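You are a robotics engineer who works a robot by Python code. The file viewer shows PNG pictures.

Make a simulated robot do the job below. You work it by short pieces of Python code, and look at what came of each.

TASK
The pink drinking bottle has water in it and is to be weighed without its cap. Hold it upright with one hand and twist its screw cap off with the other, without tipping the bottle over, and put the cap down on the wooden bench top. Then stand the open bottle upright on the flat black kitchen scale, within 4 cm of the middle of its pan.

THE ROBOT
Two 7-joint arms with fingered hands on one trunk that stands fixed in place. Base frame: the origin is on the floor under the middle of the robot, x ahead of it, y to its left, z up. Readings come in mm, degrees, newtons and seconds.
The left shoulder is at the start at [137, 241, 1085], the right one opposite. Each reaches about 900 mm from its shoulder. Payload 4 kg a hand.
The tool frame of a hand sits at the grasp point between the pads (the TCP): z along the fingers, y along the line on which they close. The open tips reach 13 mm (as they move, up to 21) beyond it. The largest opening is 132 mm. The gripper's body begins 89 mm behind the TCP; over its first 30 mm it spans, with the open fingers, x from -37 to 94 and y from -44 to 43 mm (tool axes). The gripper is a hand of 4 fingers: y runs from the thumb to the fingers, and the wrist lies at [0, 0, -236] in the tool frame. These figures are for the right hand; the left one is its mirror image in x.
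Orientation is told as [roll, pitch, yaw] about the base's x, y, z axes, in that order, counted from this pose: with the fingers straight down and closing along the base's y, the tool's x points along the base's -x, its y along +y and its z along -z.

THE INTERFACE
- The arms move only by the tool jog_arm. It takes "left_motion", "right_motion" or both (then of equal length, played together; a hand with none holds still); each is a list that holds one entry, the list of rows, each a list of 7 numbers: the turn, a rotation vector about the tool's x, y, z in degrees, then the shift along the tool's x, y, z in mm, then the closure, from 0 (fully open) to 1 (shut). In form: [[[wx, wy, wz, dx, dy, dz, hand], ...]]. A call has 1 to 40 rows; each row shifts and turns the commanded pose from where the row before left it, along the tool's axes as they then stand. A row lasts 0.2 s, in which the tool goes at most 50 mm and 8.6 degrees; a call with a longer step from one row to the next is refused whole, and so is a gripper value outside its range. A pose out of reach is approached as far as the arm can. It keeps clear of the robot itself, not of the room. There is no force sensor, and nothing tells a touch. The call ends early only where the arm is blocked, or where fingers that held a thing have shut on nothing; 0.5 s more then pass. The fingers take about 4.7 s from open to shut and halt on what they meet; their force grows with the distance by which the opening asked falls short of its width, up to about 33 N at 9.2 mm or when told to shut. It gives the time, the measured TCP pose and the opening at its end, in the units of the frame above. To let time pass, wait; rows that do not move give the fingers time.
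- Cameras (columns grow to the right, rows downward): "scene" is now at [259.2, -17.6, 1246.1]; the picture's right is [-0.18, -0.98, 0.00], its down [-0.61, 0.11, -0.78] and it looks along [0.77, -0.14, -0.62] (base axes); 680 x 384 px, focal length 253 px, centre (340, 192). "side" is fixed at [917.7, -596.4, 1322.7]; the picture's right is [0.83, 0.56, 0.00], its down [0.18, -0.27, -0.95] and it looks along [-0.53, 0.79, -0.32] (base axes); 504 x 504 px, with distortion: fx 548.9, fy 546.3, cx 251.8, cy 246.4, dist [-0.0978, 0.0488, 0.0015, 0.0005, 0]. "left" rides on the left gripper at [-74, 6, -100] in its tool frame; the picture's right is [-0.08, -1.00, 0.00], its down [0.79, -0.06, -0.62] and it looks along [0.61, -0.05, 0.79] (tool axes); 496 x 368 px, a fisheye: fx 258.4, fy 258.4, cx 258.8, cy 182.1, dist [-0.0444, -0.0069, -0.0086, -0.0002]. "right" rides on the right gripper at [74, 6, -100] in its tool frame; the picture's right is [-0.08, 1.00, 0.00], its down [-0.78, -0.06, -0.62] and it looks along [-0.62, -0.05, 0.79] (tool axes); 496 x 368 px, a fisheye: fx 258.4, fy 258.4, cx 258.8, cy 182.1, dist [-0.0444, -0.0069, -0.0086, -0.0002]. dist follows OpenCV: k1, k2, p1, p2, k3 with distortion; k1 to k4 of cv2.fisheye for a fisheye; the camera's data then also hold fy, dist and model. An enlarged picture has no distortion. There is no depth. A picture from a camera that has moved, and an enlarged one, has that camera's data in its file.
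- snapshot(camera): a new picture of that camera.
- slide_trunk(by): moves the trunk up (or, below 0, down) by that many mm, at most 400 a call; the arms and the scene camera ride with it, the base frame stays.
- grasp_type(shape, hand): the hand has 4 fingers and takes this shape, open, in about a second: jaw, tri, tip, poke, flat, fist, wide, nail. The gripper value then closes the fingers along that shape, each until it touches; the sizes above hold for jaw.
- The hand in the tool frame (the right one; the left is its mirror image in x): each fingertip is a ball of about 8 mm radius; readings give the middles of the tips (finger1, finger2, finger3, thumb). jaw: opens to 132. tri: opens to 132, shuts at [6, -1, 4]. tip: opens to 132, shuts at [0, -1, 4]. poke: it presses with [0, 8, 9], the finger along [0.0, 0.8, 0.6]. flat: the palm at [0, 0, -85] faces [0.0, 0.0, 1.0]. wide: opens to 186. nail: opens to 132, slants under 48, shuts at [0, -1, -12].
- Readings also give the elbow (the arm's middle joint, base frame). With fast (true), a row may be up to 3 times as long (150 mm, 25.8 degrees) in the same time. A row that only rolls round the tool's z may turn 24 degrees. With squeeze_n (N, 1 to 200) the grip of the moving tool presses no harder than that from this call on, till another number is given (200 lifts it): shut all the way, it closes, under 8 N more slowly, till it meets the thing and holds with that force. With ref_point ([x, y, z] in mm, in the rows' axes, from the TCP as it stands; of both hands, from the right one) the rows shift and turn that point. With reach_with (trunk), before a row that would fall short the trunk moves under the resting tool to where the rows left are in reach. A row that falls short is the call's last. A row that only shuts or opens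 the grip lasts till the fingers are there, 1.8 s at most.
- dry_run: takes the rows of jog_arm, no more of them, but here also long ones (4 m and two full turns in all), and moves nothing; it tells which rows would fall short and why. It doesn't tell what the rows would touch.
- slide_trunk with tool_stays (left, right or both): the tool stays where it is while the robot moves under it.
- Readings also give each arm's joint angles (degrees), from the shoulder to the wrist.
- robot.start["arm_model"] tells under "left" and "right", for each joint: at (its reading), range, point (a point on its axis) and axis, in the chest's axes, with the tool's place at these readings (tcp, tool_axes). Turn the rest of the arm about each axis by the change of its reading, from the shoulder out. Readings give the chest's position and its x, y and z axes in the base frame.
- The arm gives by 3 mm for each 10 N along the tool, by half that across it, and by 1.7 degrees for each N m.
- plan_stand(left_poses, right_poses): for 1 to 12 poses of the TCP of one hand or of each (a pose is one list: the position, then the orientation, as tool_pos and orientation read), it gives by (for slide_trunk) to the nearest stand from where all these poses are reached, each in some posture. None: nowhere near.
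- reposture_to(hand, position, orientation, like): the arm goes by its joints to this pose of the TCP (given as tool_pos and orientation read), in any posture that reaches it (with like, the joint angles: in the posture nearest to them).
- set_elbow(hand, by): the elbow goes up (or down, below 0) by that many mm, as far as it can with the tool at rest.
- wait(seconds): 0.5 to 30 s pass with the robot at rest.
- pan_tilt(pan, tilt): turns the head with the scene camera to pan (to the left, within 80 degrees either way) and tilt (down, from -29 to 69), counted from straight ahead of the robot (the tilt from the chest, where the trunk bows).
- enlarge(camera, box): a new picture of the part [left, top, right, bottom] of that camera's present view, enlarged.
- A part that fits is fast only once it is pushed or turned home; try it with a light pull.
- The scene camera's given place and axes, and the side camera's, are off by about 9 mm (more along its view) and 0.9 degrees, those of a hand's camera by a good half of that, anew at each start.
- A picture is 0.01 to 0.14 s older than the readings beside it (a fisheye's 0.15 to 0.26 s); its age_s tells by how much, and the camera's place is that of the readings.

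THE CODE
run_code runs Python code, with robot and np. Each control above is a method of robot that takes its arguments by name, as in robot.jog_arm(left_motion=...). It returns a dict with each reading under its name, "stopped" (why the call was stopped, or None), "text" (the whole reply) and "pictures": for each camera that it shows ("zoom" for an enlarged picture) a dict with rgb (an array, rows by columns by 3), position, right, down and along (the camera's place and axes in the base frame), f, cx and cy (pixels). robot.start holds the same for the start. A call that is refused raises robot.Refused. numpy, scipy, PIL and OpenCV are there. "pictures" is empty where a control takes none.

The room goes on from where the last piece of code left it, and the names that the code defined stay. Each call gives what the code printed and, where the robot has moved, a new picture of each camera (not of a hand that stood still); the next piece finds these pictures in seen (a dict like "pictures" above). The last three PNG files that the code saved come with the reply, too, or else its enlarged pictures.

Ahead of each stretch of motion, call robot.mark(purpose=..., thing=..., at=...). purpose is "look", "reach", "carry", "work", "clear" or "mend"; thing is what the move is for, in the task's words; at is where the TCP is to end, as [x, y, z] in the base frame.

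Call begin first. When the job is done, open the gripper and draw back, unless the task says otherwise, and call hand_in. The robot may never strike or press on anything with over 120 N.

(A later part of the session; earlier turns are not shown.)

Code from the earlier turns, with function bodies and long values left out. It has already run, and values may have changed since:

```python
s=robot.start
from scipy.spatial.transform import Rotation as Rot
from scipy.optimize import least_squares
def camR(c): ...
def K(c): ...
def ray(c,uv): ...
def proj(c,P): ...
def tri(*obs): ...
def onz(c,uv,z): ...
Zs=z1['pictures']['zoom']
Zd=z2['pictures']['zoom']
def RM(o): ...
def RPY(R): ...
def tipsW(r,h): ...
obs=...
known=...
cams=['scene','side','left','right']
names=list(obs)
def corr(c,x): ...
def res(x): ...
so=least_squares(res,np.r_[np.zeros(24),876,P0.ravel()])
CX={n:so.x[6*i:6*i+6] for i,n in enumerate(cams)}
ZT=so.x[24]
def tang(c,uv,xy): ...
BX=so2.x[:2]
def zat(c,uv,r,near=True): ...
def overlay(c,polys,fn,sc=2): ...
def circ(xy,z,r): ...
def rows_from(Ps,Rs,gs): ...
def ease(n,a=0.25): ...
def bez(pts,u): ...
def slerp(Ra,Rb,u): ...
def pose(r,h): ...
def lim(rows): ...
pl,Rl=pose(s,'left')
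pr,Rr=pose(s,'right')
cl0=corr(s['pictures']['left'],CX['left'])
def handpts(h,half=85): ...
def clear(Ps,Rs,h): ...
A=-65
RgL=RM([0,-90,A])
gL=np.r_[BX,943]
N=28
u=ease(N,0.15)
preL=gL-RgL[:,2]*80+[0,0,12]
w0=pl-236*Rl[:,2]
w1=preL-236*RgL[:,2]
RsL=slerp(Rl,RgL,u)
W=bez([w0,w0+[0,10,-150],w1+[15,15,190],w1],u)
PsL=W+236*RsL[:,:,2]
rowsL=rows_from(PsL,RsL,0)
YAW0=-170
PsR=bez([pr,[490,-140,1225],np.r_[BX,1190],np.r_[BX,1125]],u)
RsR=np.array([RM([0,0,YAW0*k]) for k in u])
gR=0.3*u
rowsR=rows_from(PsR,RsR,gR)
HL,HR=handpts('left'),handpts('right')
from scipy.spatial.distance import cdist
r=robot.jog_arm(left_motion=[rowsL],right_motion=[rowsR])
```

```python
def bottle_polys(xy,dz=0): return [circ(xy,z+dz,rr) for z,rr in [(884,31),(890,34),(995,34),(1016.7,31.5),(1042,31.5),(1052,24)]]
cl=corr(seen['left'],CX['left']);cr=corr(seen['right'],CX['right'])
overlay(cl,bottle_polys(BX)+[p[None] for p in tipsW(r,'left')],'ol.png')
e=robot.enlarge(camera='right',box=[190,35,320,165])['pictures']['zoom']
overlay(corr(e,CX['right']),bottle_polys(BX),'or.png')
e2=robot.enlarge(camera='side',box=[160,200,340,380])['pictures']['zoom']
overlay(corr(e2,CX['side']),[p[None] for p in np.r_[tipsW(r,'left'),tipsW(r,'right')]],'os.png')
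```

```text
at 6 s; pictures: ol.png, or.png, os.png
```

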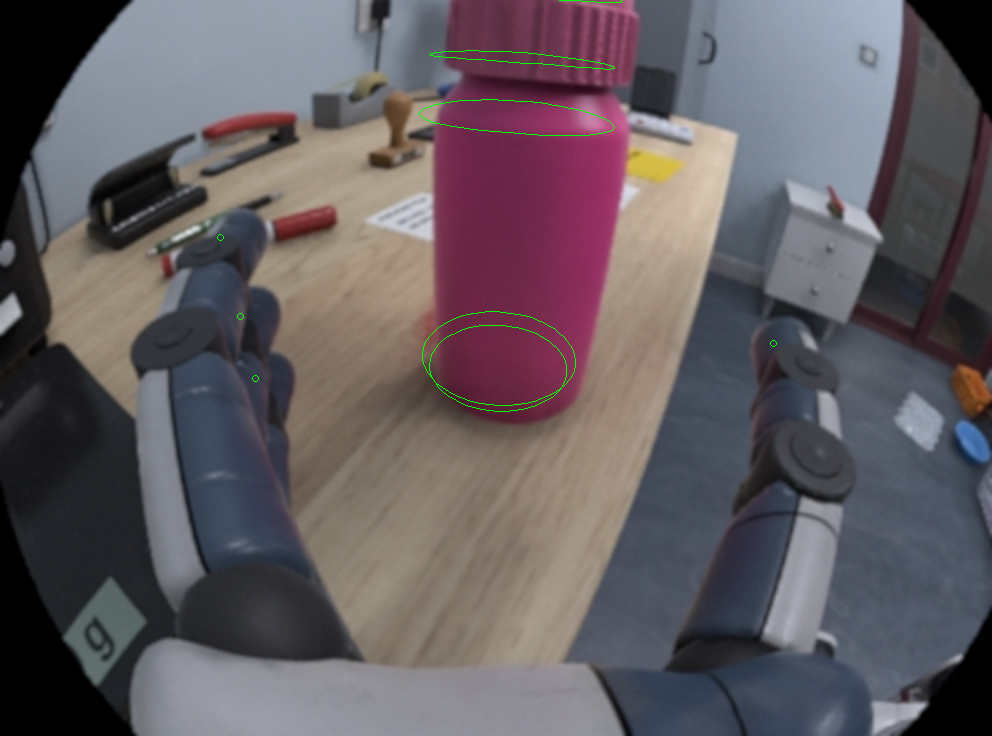

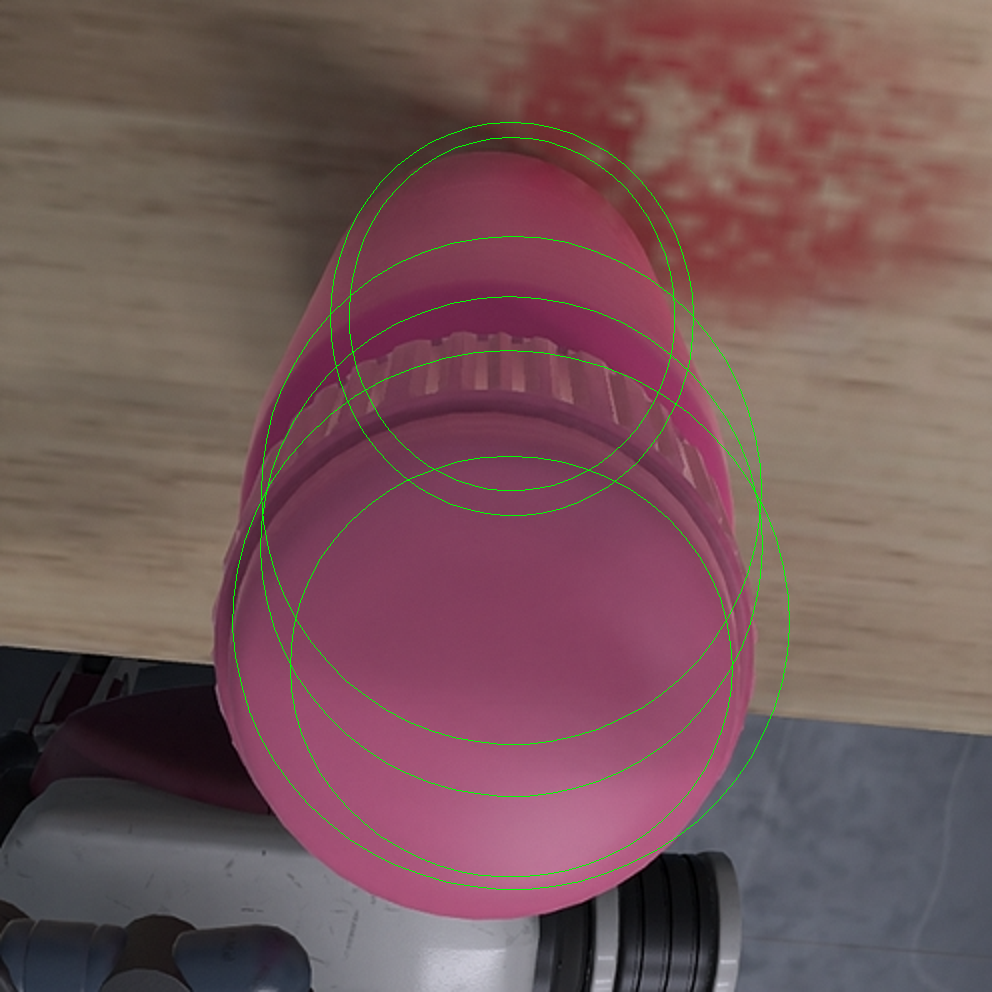

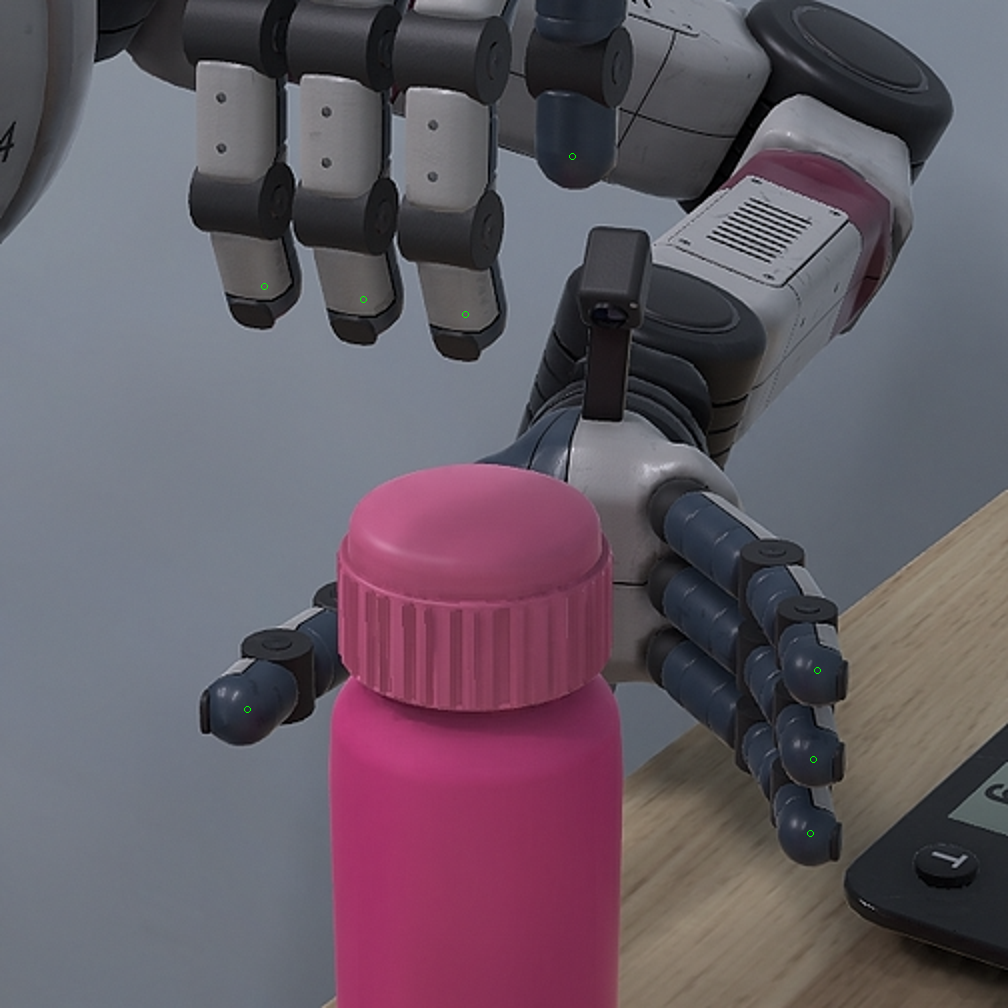

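```python
e3=robot.enlarge(camera='right',box=[330,0,490,140])['pictures']['zoom']
e4=robot.enlarge(camera='right',box=[70,0,200,110])['pictures']['zoom']
e5=robot.enlarge(camera='left',box=[160,0,380,220])['pictures']['zoom']
for n,c in (('a',e3),('b',e4),('c',e5)): overlay(c,[],n+'.png')
```

```text
at 6 s; pictures: a.png, b.png, c.png
```

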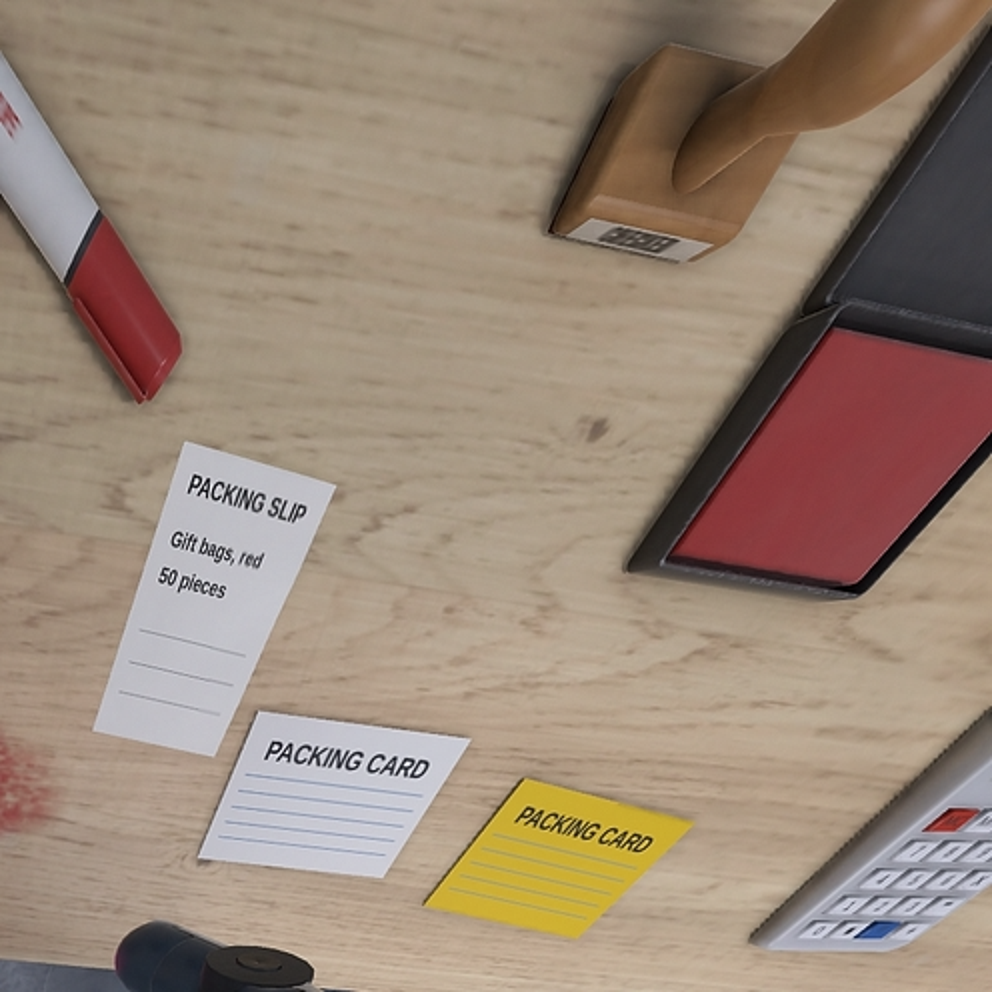

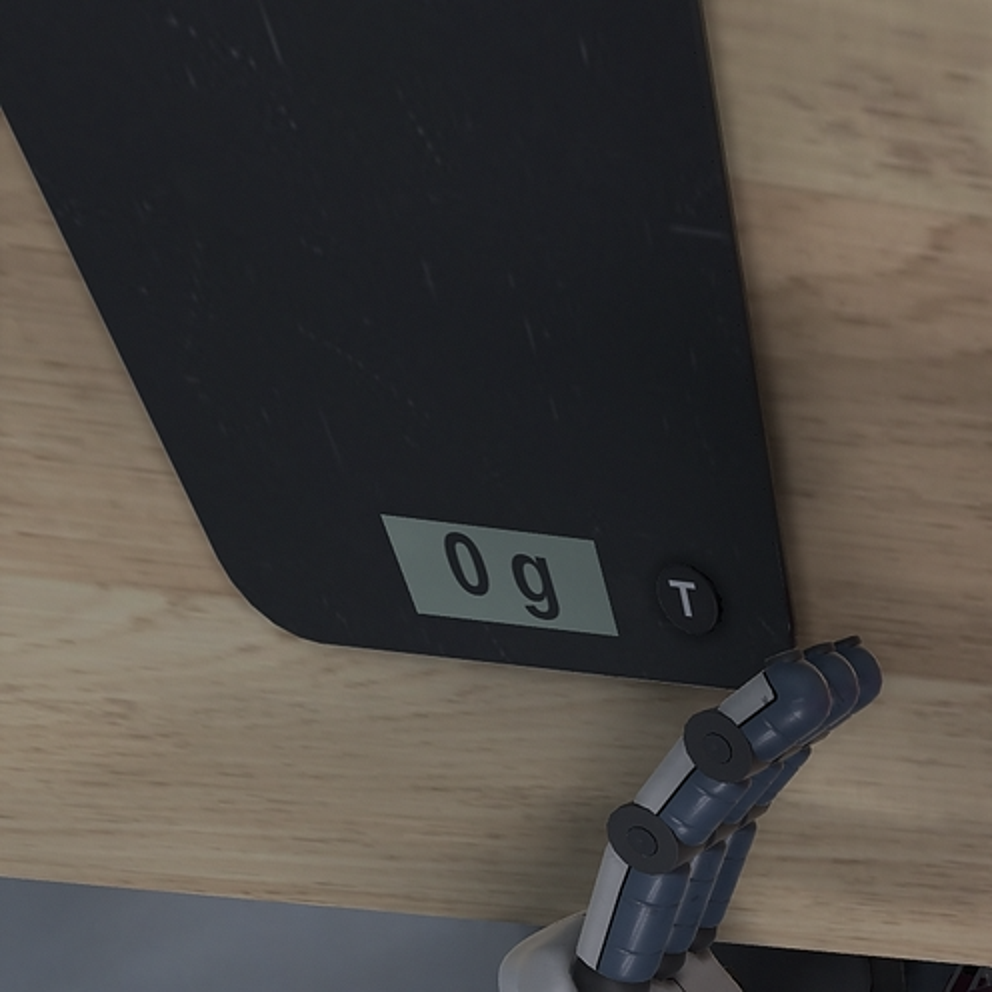

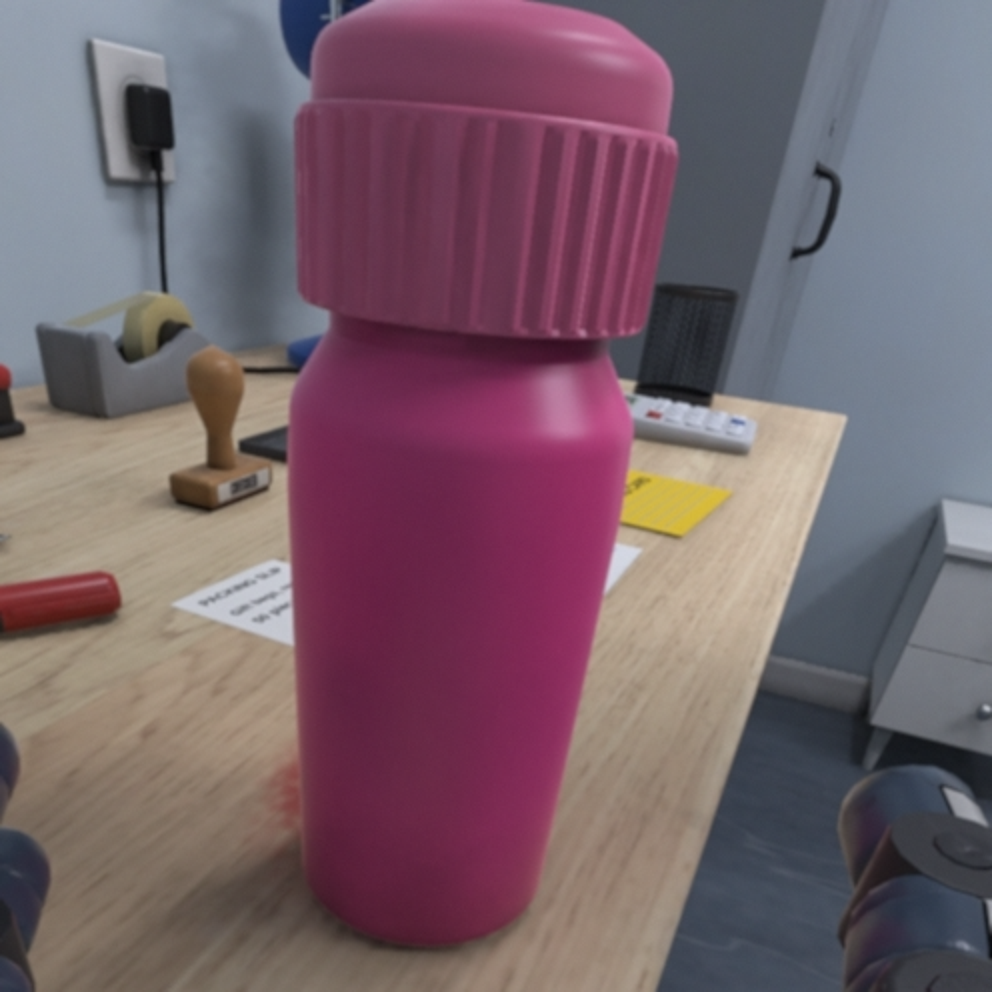

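```python
e6=robot.enlarge(camera='scene',box=[250,170,400,295])['pictures']['zoom']
e7=robot.enlarge(camera='scene',box=[270,60,440,160])['pictures']['zoom']
for n,c in (('a',e6),('b',e7)): overlay(corr(c,CX['scene']),[p[None] for p in np.r_[tipsW(r,'left'),tipsW(r,'right')]],n+'.png')
L1=robot.snapshot(camera='left')['pictures']['left'];overlay(L1,[],'c.png',3)
```

```text
at 6 s; pictures: a.png, b.png, c.png
```

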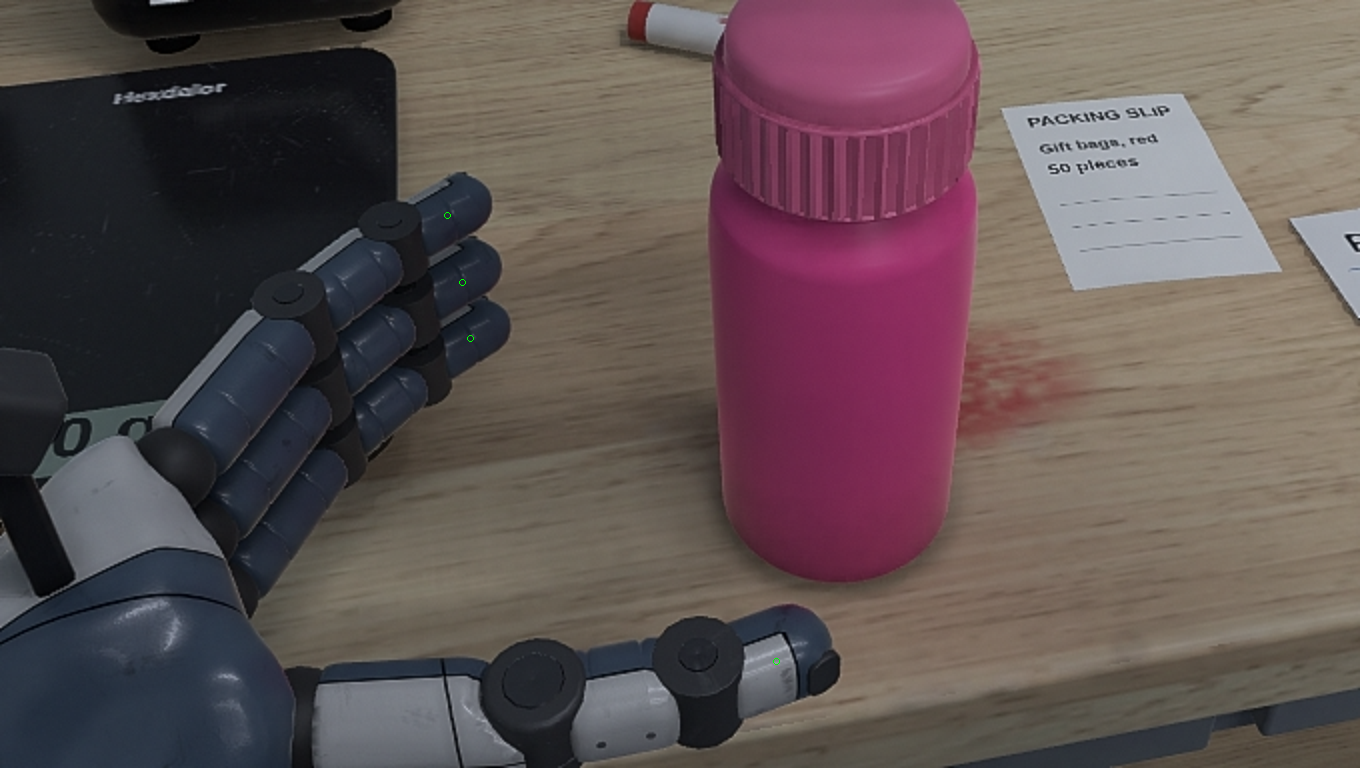

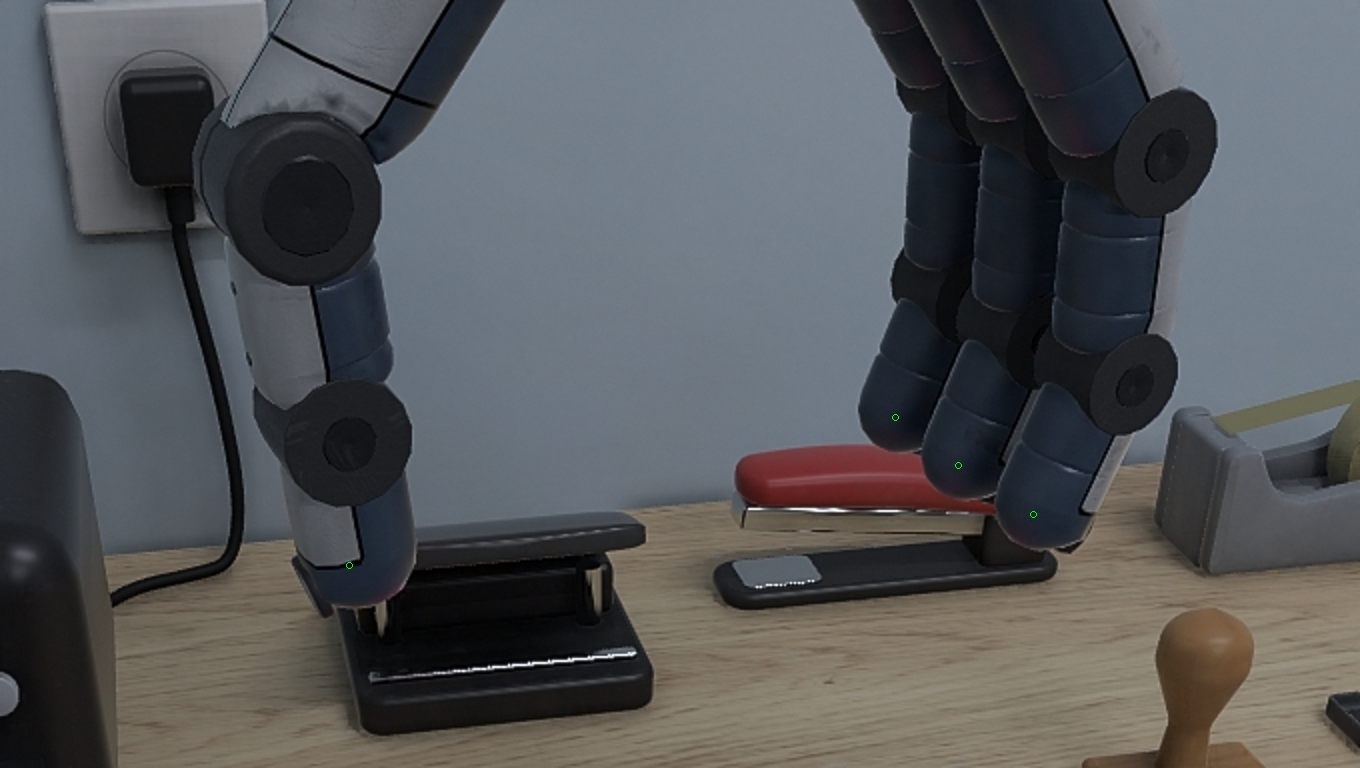

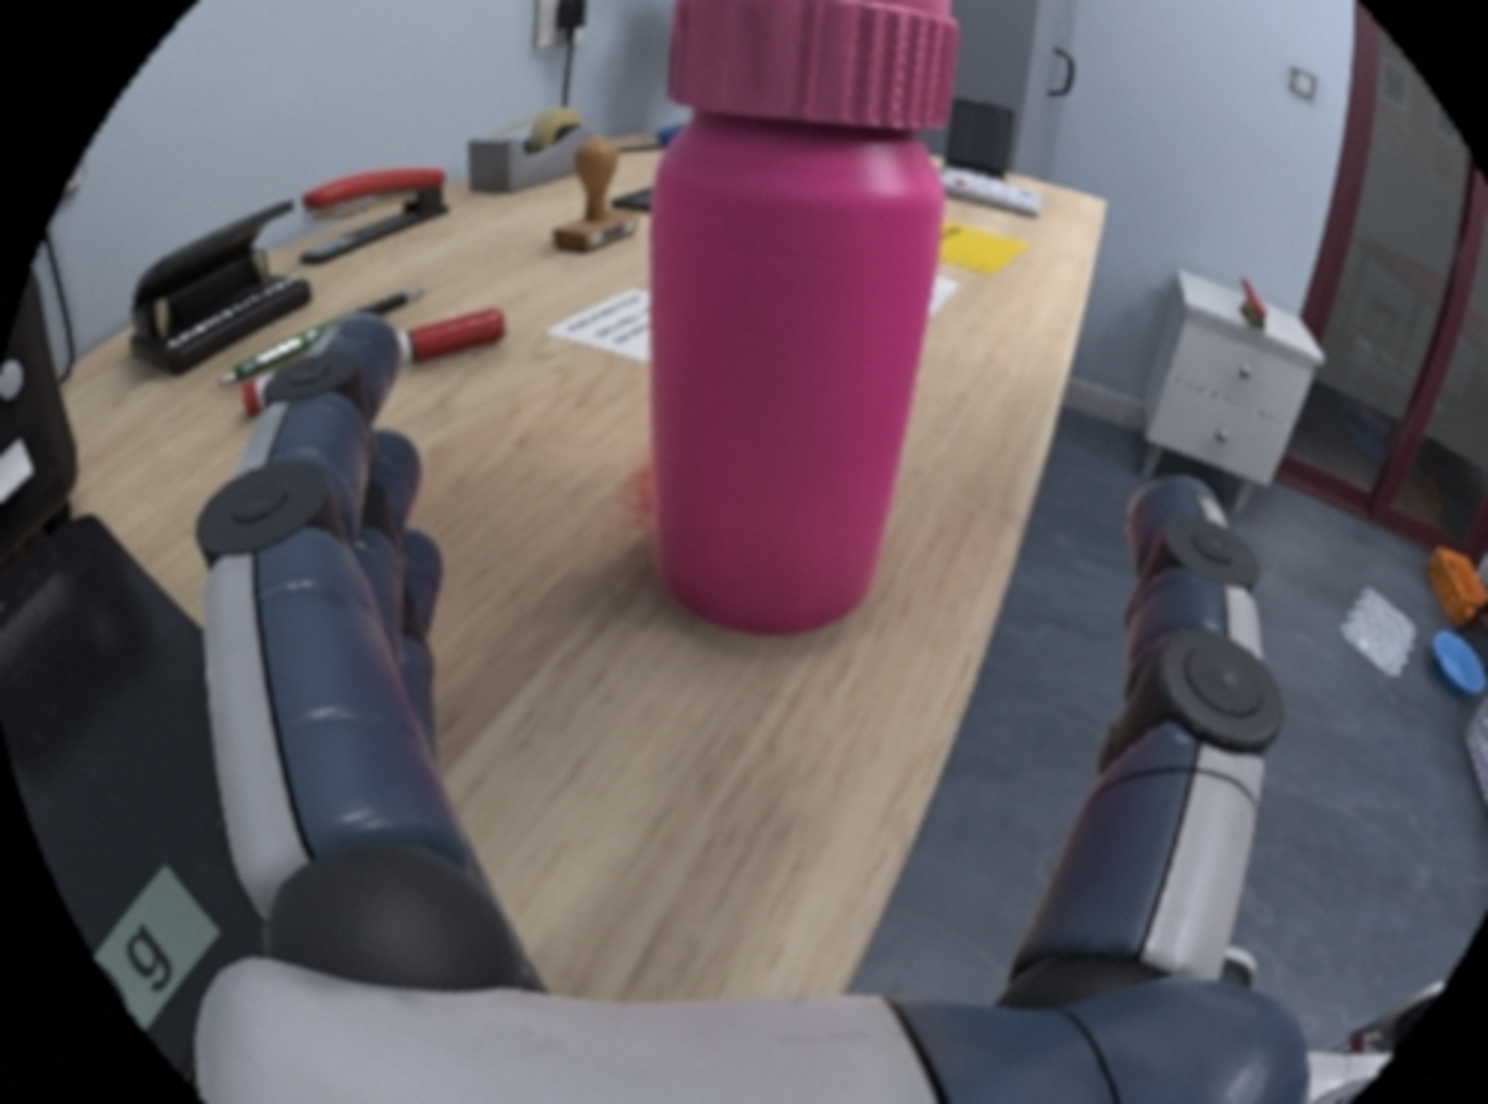

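```python
h2=lambda u,v,k=2:(u/k-.5,v/k-.5)
O={n:[(cn,cn+'0' if cn in('left','right') else None,c,(uv[0]-.5,uv[1]-.5)) for cn,c,uv in v] for n,v in obs.items()}
for n,uv in dict(sTL=(185,441),sTR=(336,485),sBR=(214,756),sBL=(93,730),wTL=(257,711),wTR=(471,738),wBR=(383,878),wBL=(199,858),yTL=(526,778),yTR=(695,821),yBR=(577,938),yBL=(425,905)).items(): O[n].append(('right','right1',e3,h2(*uv)))
for n,uv in dict(dTL=(381,515),dTR=(594,541),dBR=(619,636),dBL=(418,613),T=(685,598)).items(): O[n].append(('right','right1',e4,h2(*uv)))
for n,uv in dict(sTL=(171,604),sTR=(274,559),wBR=(643,549),yBL=(681,536),yBR=(733,490)).items(): O[n].append(('left','left1',e5,h2(*uv)))
for n,uv in dict(dTR=(166,866),dBR=(220,932),pen=(221,381),pent=(427,291)).items(): O[n].append(('left','left1',L1,h2(*uv,3)))
r1=r;HP={'left0':(s,'left'),'right0':(s,'right'),'left1':(r1,'left'),'right1':(r1,'right')}
TW={k:tipsW(*v) for k,v in HP.items()}
KN=[('side',None,c,uv,k,i) for (_,c,uv,_),k,i in zip(known,['right0']*4+['left0']*4,[0,1,2,3]*2)]
KN+=[('side',None,e2,h2(*uv),'left1',i) for i,uv in enumerate([(814,675),(809,759),(807,834),(243,709)])]
KN+=[('side',None,e2,h2(577,153),'right1',3),('side',None,e2,h2(465,318),'right1',0),('side',None,e2,h2(364,303),'right1',1),('side',None,e2,h2(262,288),'right1',2)]
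KN+=[('scene',None,e6,h2(*uv),'left1',i) for i,uv in enumerate([(463,204),(473,268),(483,326),(795,642)])]
KN+=[('scene',None,e7,h2(*uv),'right1',i) for i,uv in enumerate([(899,411),(964,456),(1041,503),(358,556)])]
KN+=[('right','right1',e4,h2(795,695),'left1',0),('right','right1',e3,h2(152,958),'right1',0)]
KN+=[('left','left1',L1,h2(*uv,3),'left1',i) for i,uv in enumerate([(357,357),(381,470),(407,565),(1170,520)])]
SB=[('scene',None,Zs,uv) for uv in [(267,200),(271,280),(402,200),(394,280)]]+[('side',None,Zd,uv) for uv in [(171,220),(176,400),(334,220),(330,400)]]
SB=[(a,b,c,(uv[0]-.5,uv[1]-.5)) for a,b,c,uv in SB]+[('left','left1',e5,h2(*uv)) for uv in [(289,460),(301,820),(629,460),(554,820)]]
SC=[('scene',None,e6,h2(715,80)),('scene',None,e6,h2(980,80)),('side',None,e2,h2(337,580)),('side',None,e2,h2(613,580)),('left','left1',e5,h2(295,180)),('left','left1',e5,h2(670,180))]
RIM=[('right','right1',e,h2(*uv),1) for uv in [(215,640),(757,650),(480,389),(300,460),(670,460)]]+[('left','left1',e5,h2(490,110),1),('left','left1',e5,h2(480,334),0),('side',None,e2,h2(475,711),0),('scene',None,e6,h2(846,221),0),('scene',None,e6,h2(846,133),1),('side',None,e2,h2(475,605),1)]
hk=list(HP)
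def hoff(k,x,P): p0=np.array(HP[k][0][HP[k][1]+'_tool_pos']);return Rot.from_rotvec(np.radians(x[:3])).apply(P-p0)+p0+x[3:]
def res2(x,show=False):
    cx={n:x[6*i:6*i+6] for i,n in enumerate(cams)};hx={n:x[24+6*i:30+6*i] for i,n in enumerate(hk)}
    zt=x[48];bx=x[49:51];rb,rc,z0,z1_=x[51:55];P=x[55:].reshape(-1,3);r=[];memo={}
    def cc(cn,k,c):
        if id(c) not in memo:
            d=corr(c,cx[cn])
            if k:
                Q=Rot.from_rotvec(np.radians(hx[k][:3]));d['position']=hoff(k,hx[k],d['position'])
                for a in('right','down','along'):d[a]=Q.apply(d[a])
            memo[id(c)]=d
        return memo[id(c)]
    for n,p in zip(names,P):
        for cn,k,c,uv in O[n]: r+=list((proj(cc(cn,k,c),p)[0]-uv)/0.8)
        if n[0] in 'swy': r.append((p[2]-zt)/0.5)
    for cn,k,c,uv,kk,i in KN:
        p=hoff(kk,hx[kk],TW[kk][i]);d=cc(cn,k,c);e_=(proj(d,p)[0]-uv)*np.linalg.norm(p-d['position'])/d['f'];r+=list(e_/1.0)
        if show:print(cn,kk,i,e_)
    r+=[(tang(cc(cn,k,c),uv,bx)-rb)/.4 for cn,k,c,uv in SB]+[(tang(cc(cn,k,c),uv,bx)-rc)/.4 for cn,k,c,uv in SC]
    for cn,k,c,uv,j in RIM:
        d=cc(cn,k,c);o,dd=ray(d,uv);p=onz(d,uv,(z0,z1_)[j]);r.append((np.linalg.norm(p[:2]-bx)-rc)*abs(dd[2])/.5 if cn!='left' else (o[2]+dd[2]/np.linalg.norm(dd[:2])*(np.linalg.norm(bx-o[:2])-rc)-(z0,z1_)[j])/.5)
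    for n in cams:
        k=1 if n in('scene','side') else .55
        r+=list(cx[n][:3]/(0.55*k))+list(cx[n][3:]/(np.array([5,5,8])*k))
    for n in hk: r+=list(hx[n][:3]/.3)+list(hx[n][3:]/2.5)
    return np.array(r)
x0=np.r_[so.x[:24],np.zeros(24),ZT,BX,34,31.5,1016.7,1042,so.x[25:]]
so3=least_squares(res2,x0,max_nfev=15);x=so3.x;res2(x,True)
print(so3.cost,len(so3.fun)-len(x));print(x[:24].reshape(4,6));print(hk,x[24:48].reshape(4,6));print(x[48:55])
for n,p in zip(names,x[55:].reshape(-1,3)):print(n,p)
```

```text
side right0 0 [ 0.31 -0.75]
side right0 1 [ 0.71 -0.76]
side right0 2 [-0.43 -0.54]
side right0 3 [-0.39  0.79]
side left0 0 [0.79 0.36]
side left0 1 [-1.37  0.94]
side left0 2 [-0.05 -0.05]
side left0 3 [-0.83 -1.14]
side left1 0 [ 0.86 -1.28]
side left1 1 [1.19 0.08]
side left1 2 [ 0.97 -0.25]
side left1 3 [0.26 0.02]
side right1 3 [-0.64  1.32]
side right1 0 [ 0.66 -0.35]
side right1 1 [ 0.3  -0.35]
side right1 2 [0.91 0.01]
scene left1 0 [-0.92 -0.99]
scene left1 1 [ 0.54 -0.22]
scene left1 2 [-0.13 -0.53]
scene left1 3 [-0.46 -0.51]
scene right1 0 [ 0.3  -0.29]
scene right1 1 [0.02 0.29]
scene right1 2 [-0.46  0.63]
scene right1 3 [0.13 0.41]
right left1 0 [0.16 0.57]
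right right1 0 [0.51 0.63]
left left1 0 [0.88 0.37]
left left1 1 [1.58 1.11]
left left1 2 [0.88 0.4 ]
left left1 3 [ 0.24 -0.32]
62.89505435716653 197
[[ 0.6  -0.09  0.71 -9.12 -0.01 -5.44]
 [-0.15 -0.35 -0.13 -4.58 -3.45 -3.31]
 [-0.29 -0.08  0.19 -1.66  0.85 -5.89]
 [ 0.39  0.6   0.17  0.36 -3.16  4.59]]
['left0', 'right0', 'left1', 'right1'] [[-0.08  0.15 -0.08  0.16 -0.91  1.04]
 [ 0.09 -0.06  0.16 -0.1   0.01 -2.31]
 [ 0.14 -0.01  0.21  0.83 -1.17  1.08]
 [ 0.07 -0.23  0.06  0.03  0.41 -1.07]]
[ 880.97  549.6   -79.99   33.94   31.31 1014.76 1040.5 ]
sTL [ 723.73 -186.18  880.81]
sTR [ 718.48 -260.11  880.63]
sBR [ 614.4  -252.67  880.06]
sBL [ 619.47 -178.87  880.61]
wTL [ 637.2  -266.63  881.03]
wTR [ 637.38 -393.66  880.94]
wBR [ 561.8  -393.85  881.27]
wBL [ 560.99 -266.37  881.97]
yTL [ 622.42 -440.88  881.11]
yTR [ 612.36 -566.43  881.03]
yBR [ 536.   -559.48  881.06]
yBL [ 547.9  -434.57  881.11]
T [598.78  75.46 901.23]
dTL [610.02 159.99 899.96]
dTR [610.47 100.6  899.  ]
dBR [586.63 100.27 898.82]
dBL [586.07 160.66 899.25]
pen [852.16 -58.93 885.97]
pent [ 829.85 -198.91  884.11]
at 6 s; pictures: none, as the robot has not moved
```

```python
CX={n:x[6*i:6*i+6] for i,n in enumerate(cams)};ZT=x[48];BX=x[49:51].copy()
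pl,Rl=pose(r1,'left')
gL=np.r_[BX-[0.8,-1.2],942]+0.7*RgL[:,1]
u=ease(7,0.3);Ps=bez([pl,gL-RgL[:,2]*30,gL],u)
rows=rows_from(Ps,slerp(Rl,RgL,u),np.linspace(0,0.3,8))+[[0,0,0,0,0,0,1.0]]*2
robot.mark(purpose='reach',thing='pink drinking bottle',at=[float(v) for v in gL])
r=robot.jog_arm(left_motion=[rows]);print(r['text'],gL)
def look(dz=0,xy=None,cams_=(('side',[160,255,340,435]),('scene',[290,150,410,280]),('right',[190,35,320,165]))):
    out={}
    for cn,b in cams_:
        c=corr(robot.enlarge(camera=cn,box=b)['pictures']['zoom'],CX[cn]);out[cn]=c
        overlay(c,[circ(BX if xy is None else xy,z,rr) for z,rr in [(887,34),(1014.8+dz,31.3),(1040.5+dz,31.3)]],cn+'.png')
    return out
V=look()
```

```text
t: 9.9
left_tool_pos: [547.6, -78.9, 942.8]
left_orientation: [105.1, -89.9, -170.4]
left_gripper_width: 59.8
left_shape: jaw
left_fingertips: [[-23.0, 35.5, 5.4], [0.5, 36.0, 4.5], [23.6, 35.8, 4.8], [0.3, -41.9, 3.7]]
left_joint angles: [75.0, 41.0, 101.6, 125.3, -11.0, 15.9, -17.9]
left_elbow: [369.8, 441.9, 930.5]
right_tool_pos: [552.8, -83.0, 1124.8]
right_orientation: [0.2, 0.0, -169.9]
right_gripper_width: 91.9
right_shape: jaw
right_fingertips: [[22.8, 54.2, 4.7], [-0.5, 53.8, 4.9], [-23.0, 54.6, 4.9], [0.0, -56.5, 2.9]]
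right_joint angles: [161.0, 20.0, 64.5, 86.6, -43.1, -90.7, 135.7]
right_elbow: [354.7, -333.3, 1335.8]
left joints allow a turn about the tool's z of: [260.0, -280.0]
trunk travel left (down, up): [-103.0, 249.0]
chest position: [117.8, -1.3, 1092.3]
chest axes: [[0.94, 0.0, -0.3412], [0.0, 1.0, 0.0001], [0.3412, -0.0001, 0.94]]
head pan, tilt: [-10.6, 38.4] [549.44 -78.5  942.  ]
at 10 s; pictures: scene, left, side, side.png, scene.png, right.png
```

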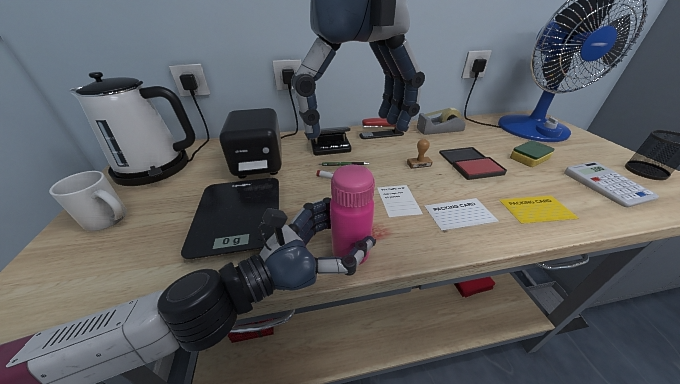

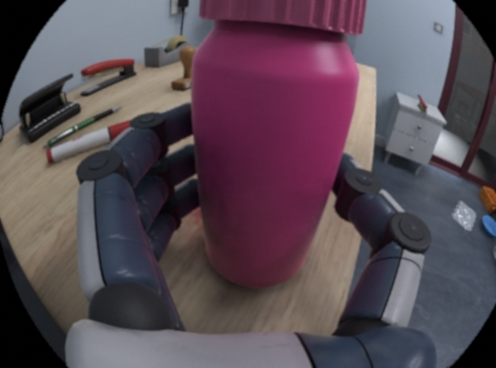

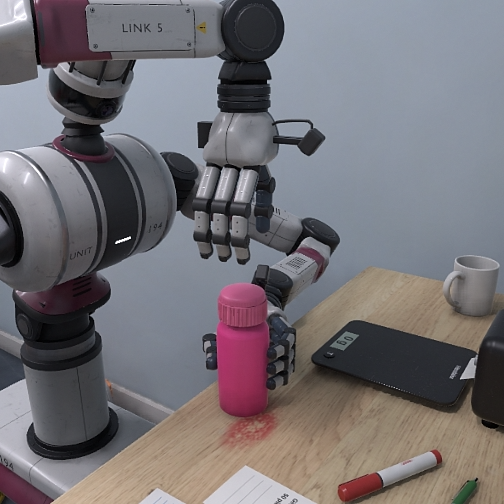

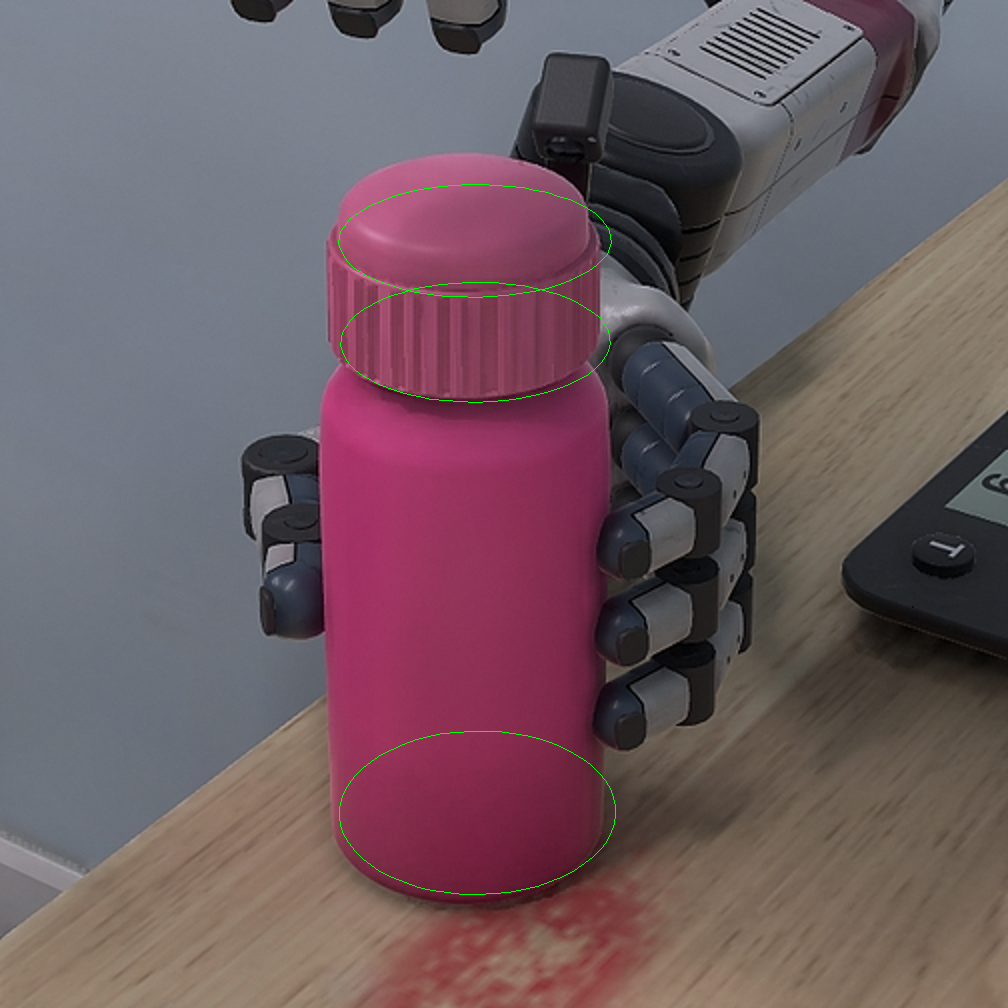

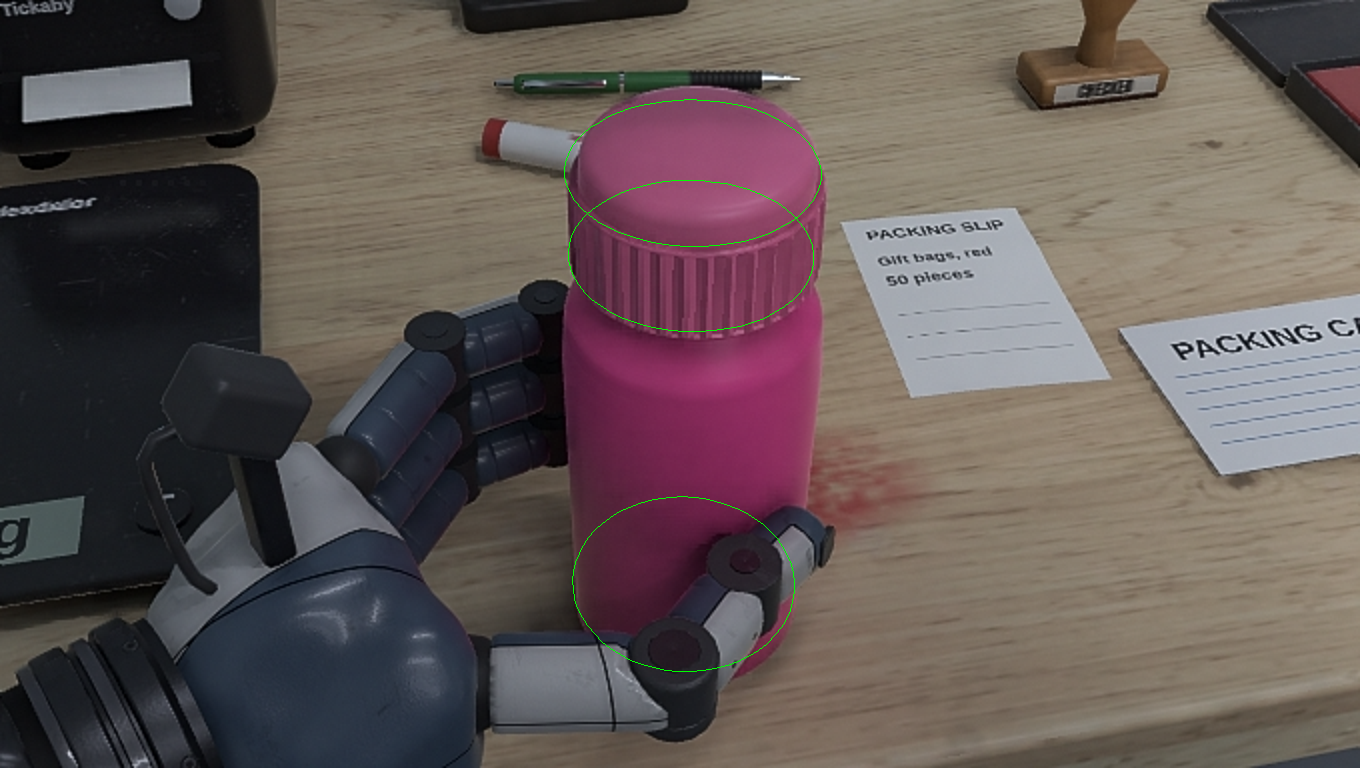

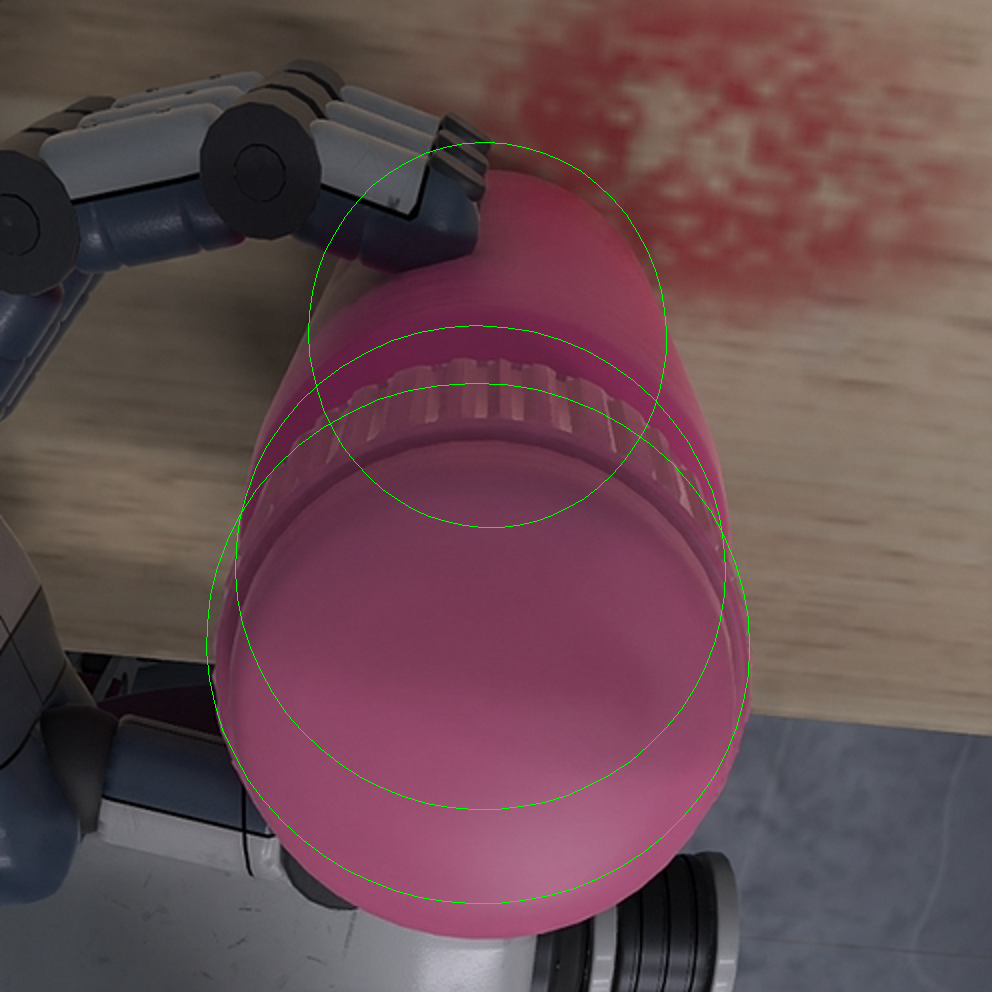

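```python
rL=r;BX1=np.array([546.7,-80.3])
pr,Rr=pose(r,'right')
RgR=RM([0,0,-196]);gRt=np.r_[BX1-[0.2,0.4],1035]+2.0*RgR[:,1]
u=ease(7,0.3);Ps=bez([pr,gRt+[0,0,40],gRt],u)
rows=rows_from(Ps,slerp(Rr,RgR,u),np.linspace(0.3,0.38,8))+[[0,0,0,0,0,0,1.0]]*2
print(lim(rows),robot.dry_run(right_motion=[rows])['text'])
robot.mark(purpose='reach',thing='screw cap',at=[float(v) for v in gRt])
r=robot.jog_arm(right_motion=[rows]);print(r['text'],gRt)
CAMS=(('side',[160,255,340,435]),('left',[160,0,400,200]),('right',[150,80,370,300]))
V=look(xy=BX1,cams_=CAMS)
```

```text
(np.float64(5.3), np.float64(19.2)) every row is in reach
right fingertips at the last pose, as now bent (base frame): [[553.0, -141.0, 1029.0], [530.0, -135.0, 1029.0], [508.0, -128.0, 1029.0], [561.0, -29.0, 1032.0]]
t: 14.2
left_tool_pos: [547.7, -78.5, 942.8]
left_orientation: [101.1, -89.7, -166.4]
left_gripper_width: 59.9
left_shape: jaw
left_fingertips: [[-23.0, 35.5, 5.4], [0.5, 36.0, 4.5], [23.6, 35.8, 4.8], [0.3, -41.9, 3.7]]
left_joint angles: [74.7, 41.0, 101.7, 125.2, -11.2, 15.8, -17.9]
left_elbow: [369.8, 441.9, 930.5]
right_tool_pos: [546.3, -82.2, 1034.3]
right_orientation: [0.0, 0.0, 164.1]
right_gripper_width: 48.4
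right_shape: jaw
right_fingertips: [[23.1, 23.3, 5.5], [0.1, 33.1, 5.2], [-23.4, 24.8, 5.2], [0.1, -38.9, 3.1]]
right_joint angles: [160.8, 19.6, 54.8, 98.8, -43.5, -74.9, 163.2]
right_elbow: [356.1, -333.3, 1334.6]
right joints allow a turn about the tool's z of: [20.0, -350.0]
trunk travel left (down, up): [-103.0, 249.0]
chest position: [117.3, -1.2, 1093.0]
chest axes: [[0.9408, 0.0, -0.3391], [0.0, 1.0, 0.0], [0.3391, 0.0, 0.9408]]
head pan, tilt: [-10.6, 38.4] [ 545.95  -82.62 1035.  ]
at 14 s; pictures: scene, right, left, side, side.png, left.png, right.png
```

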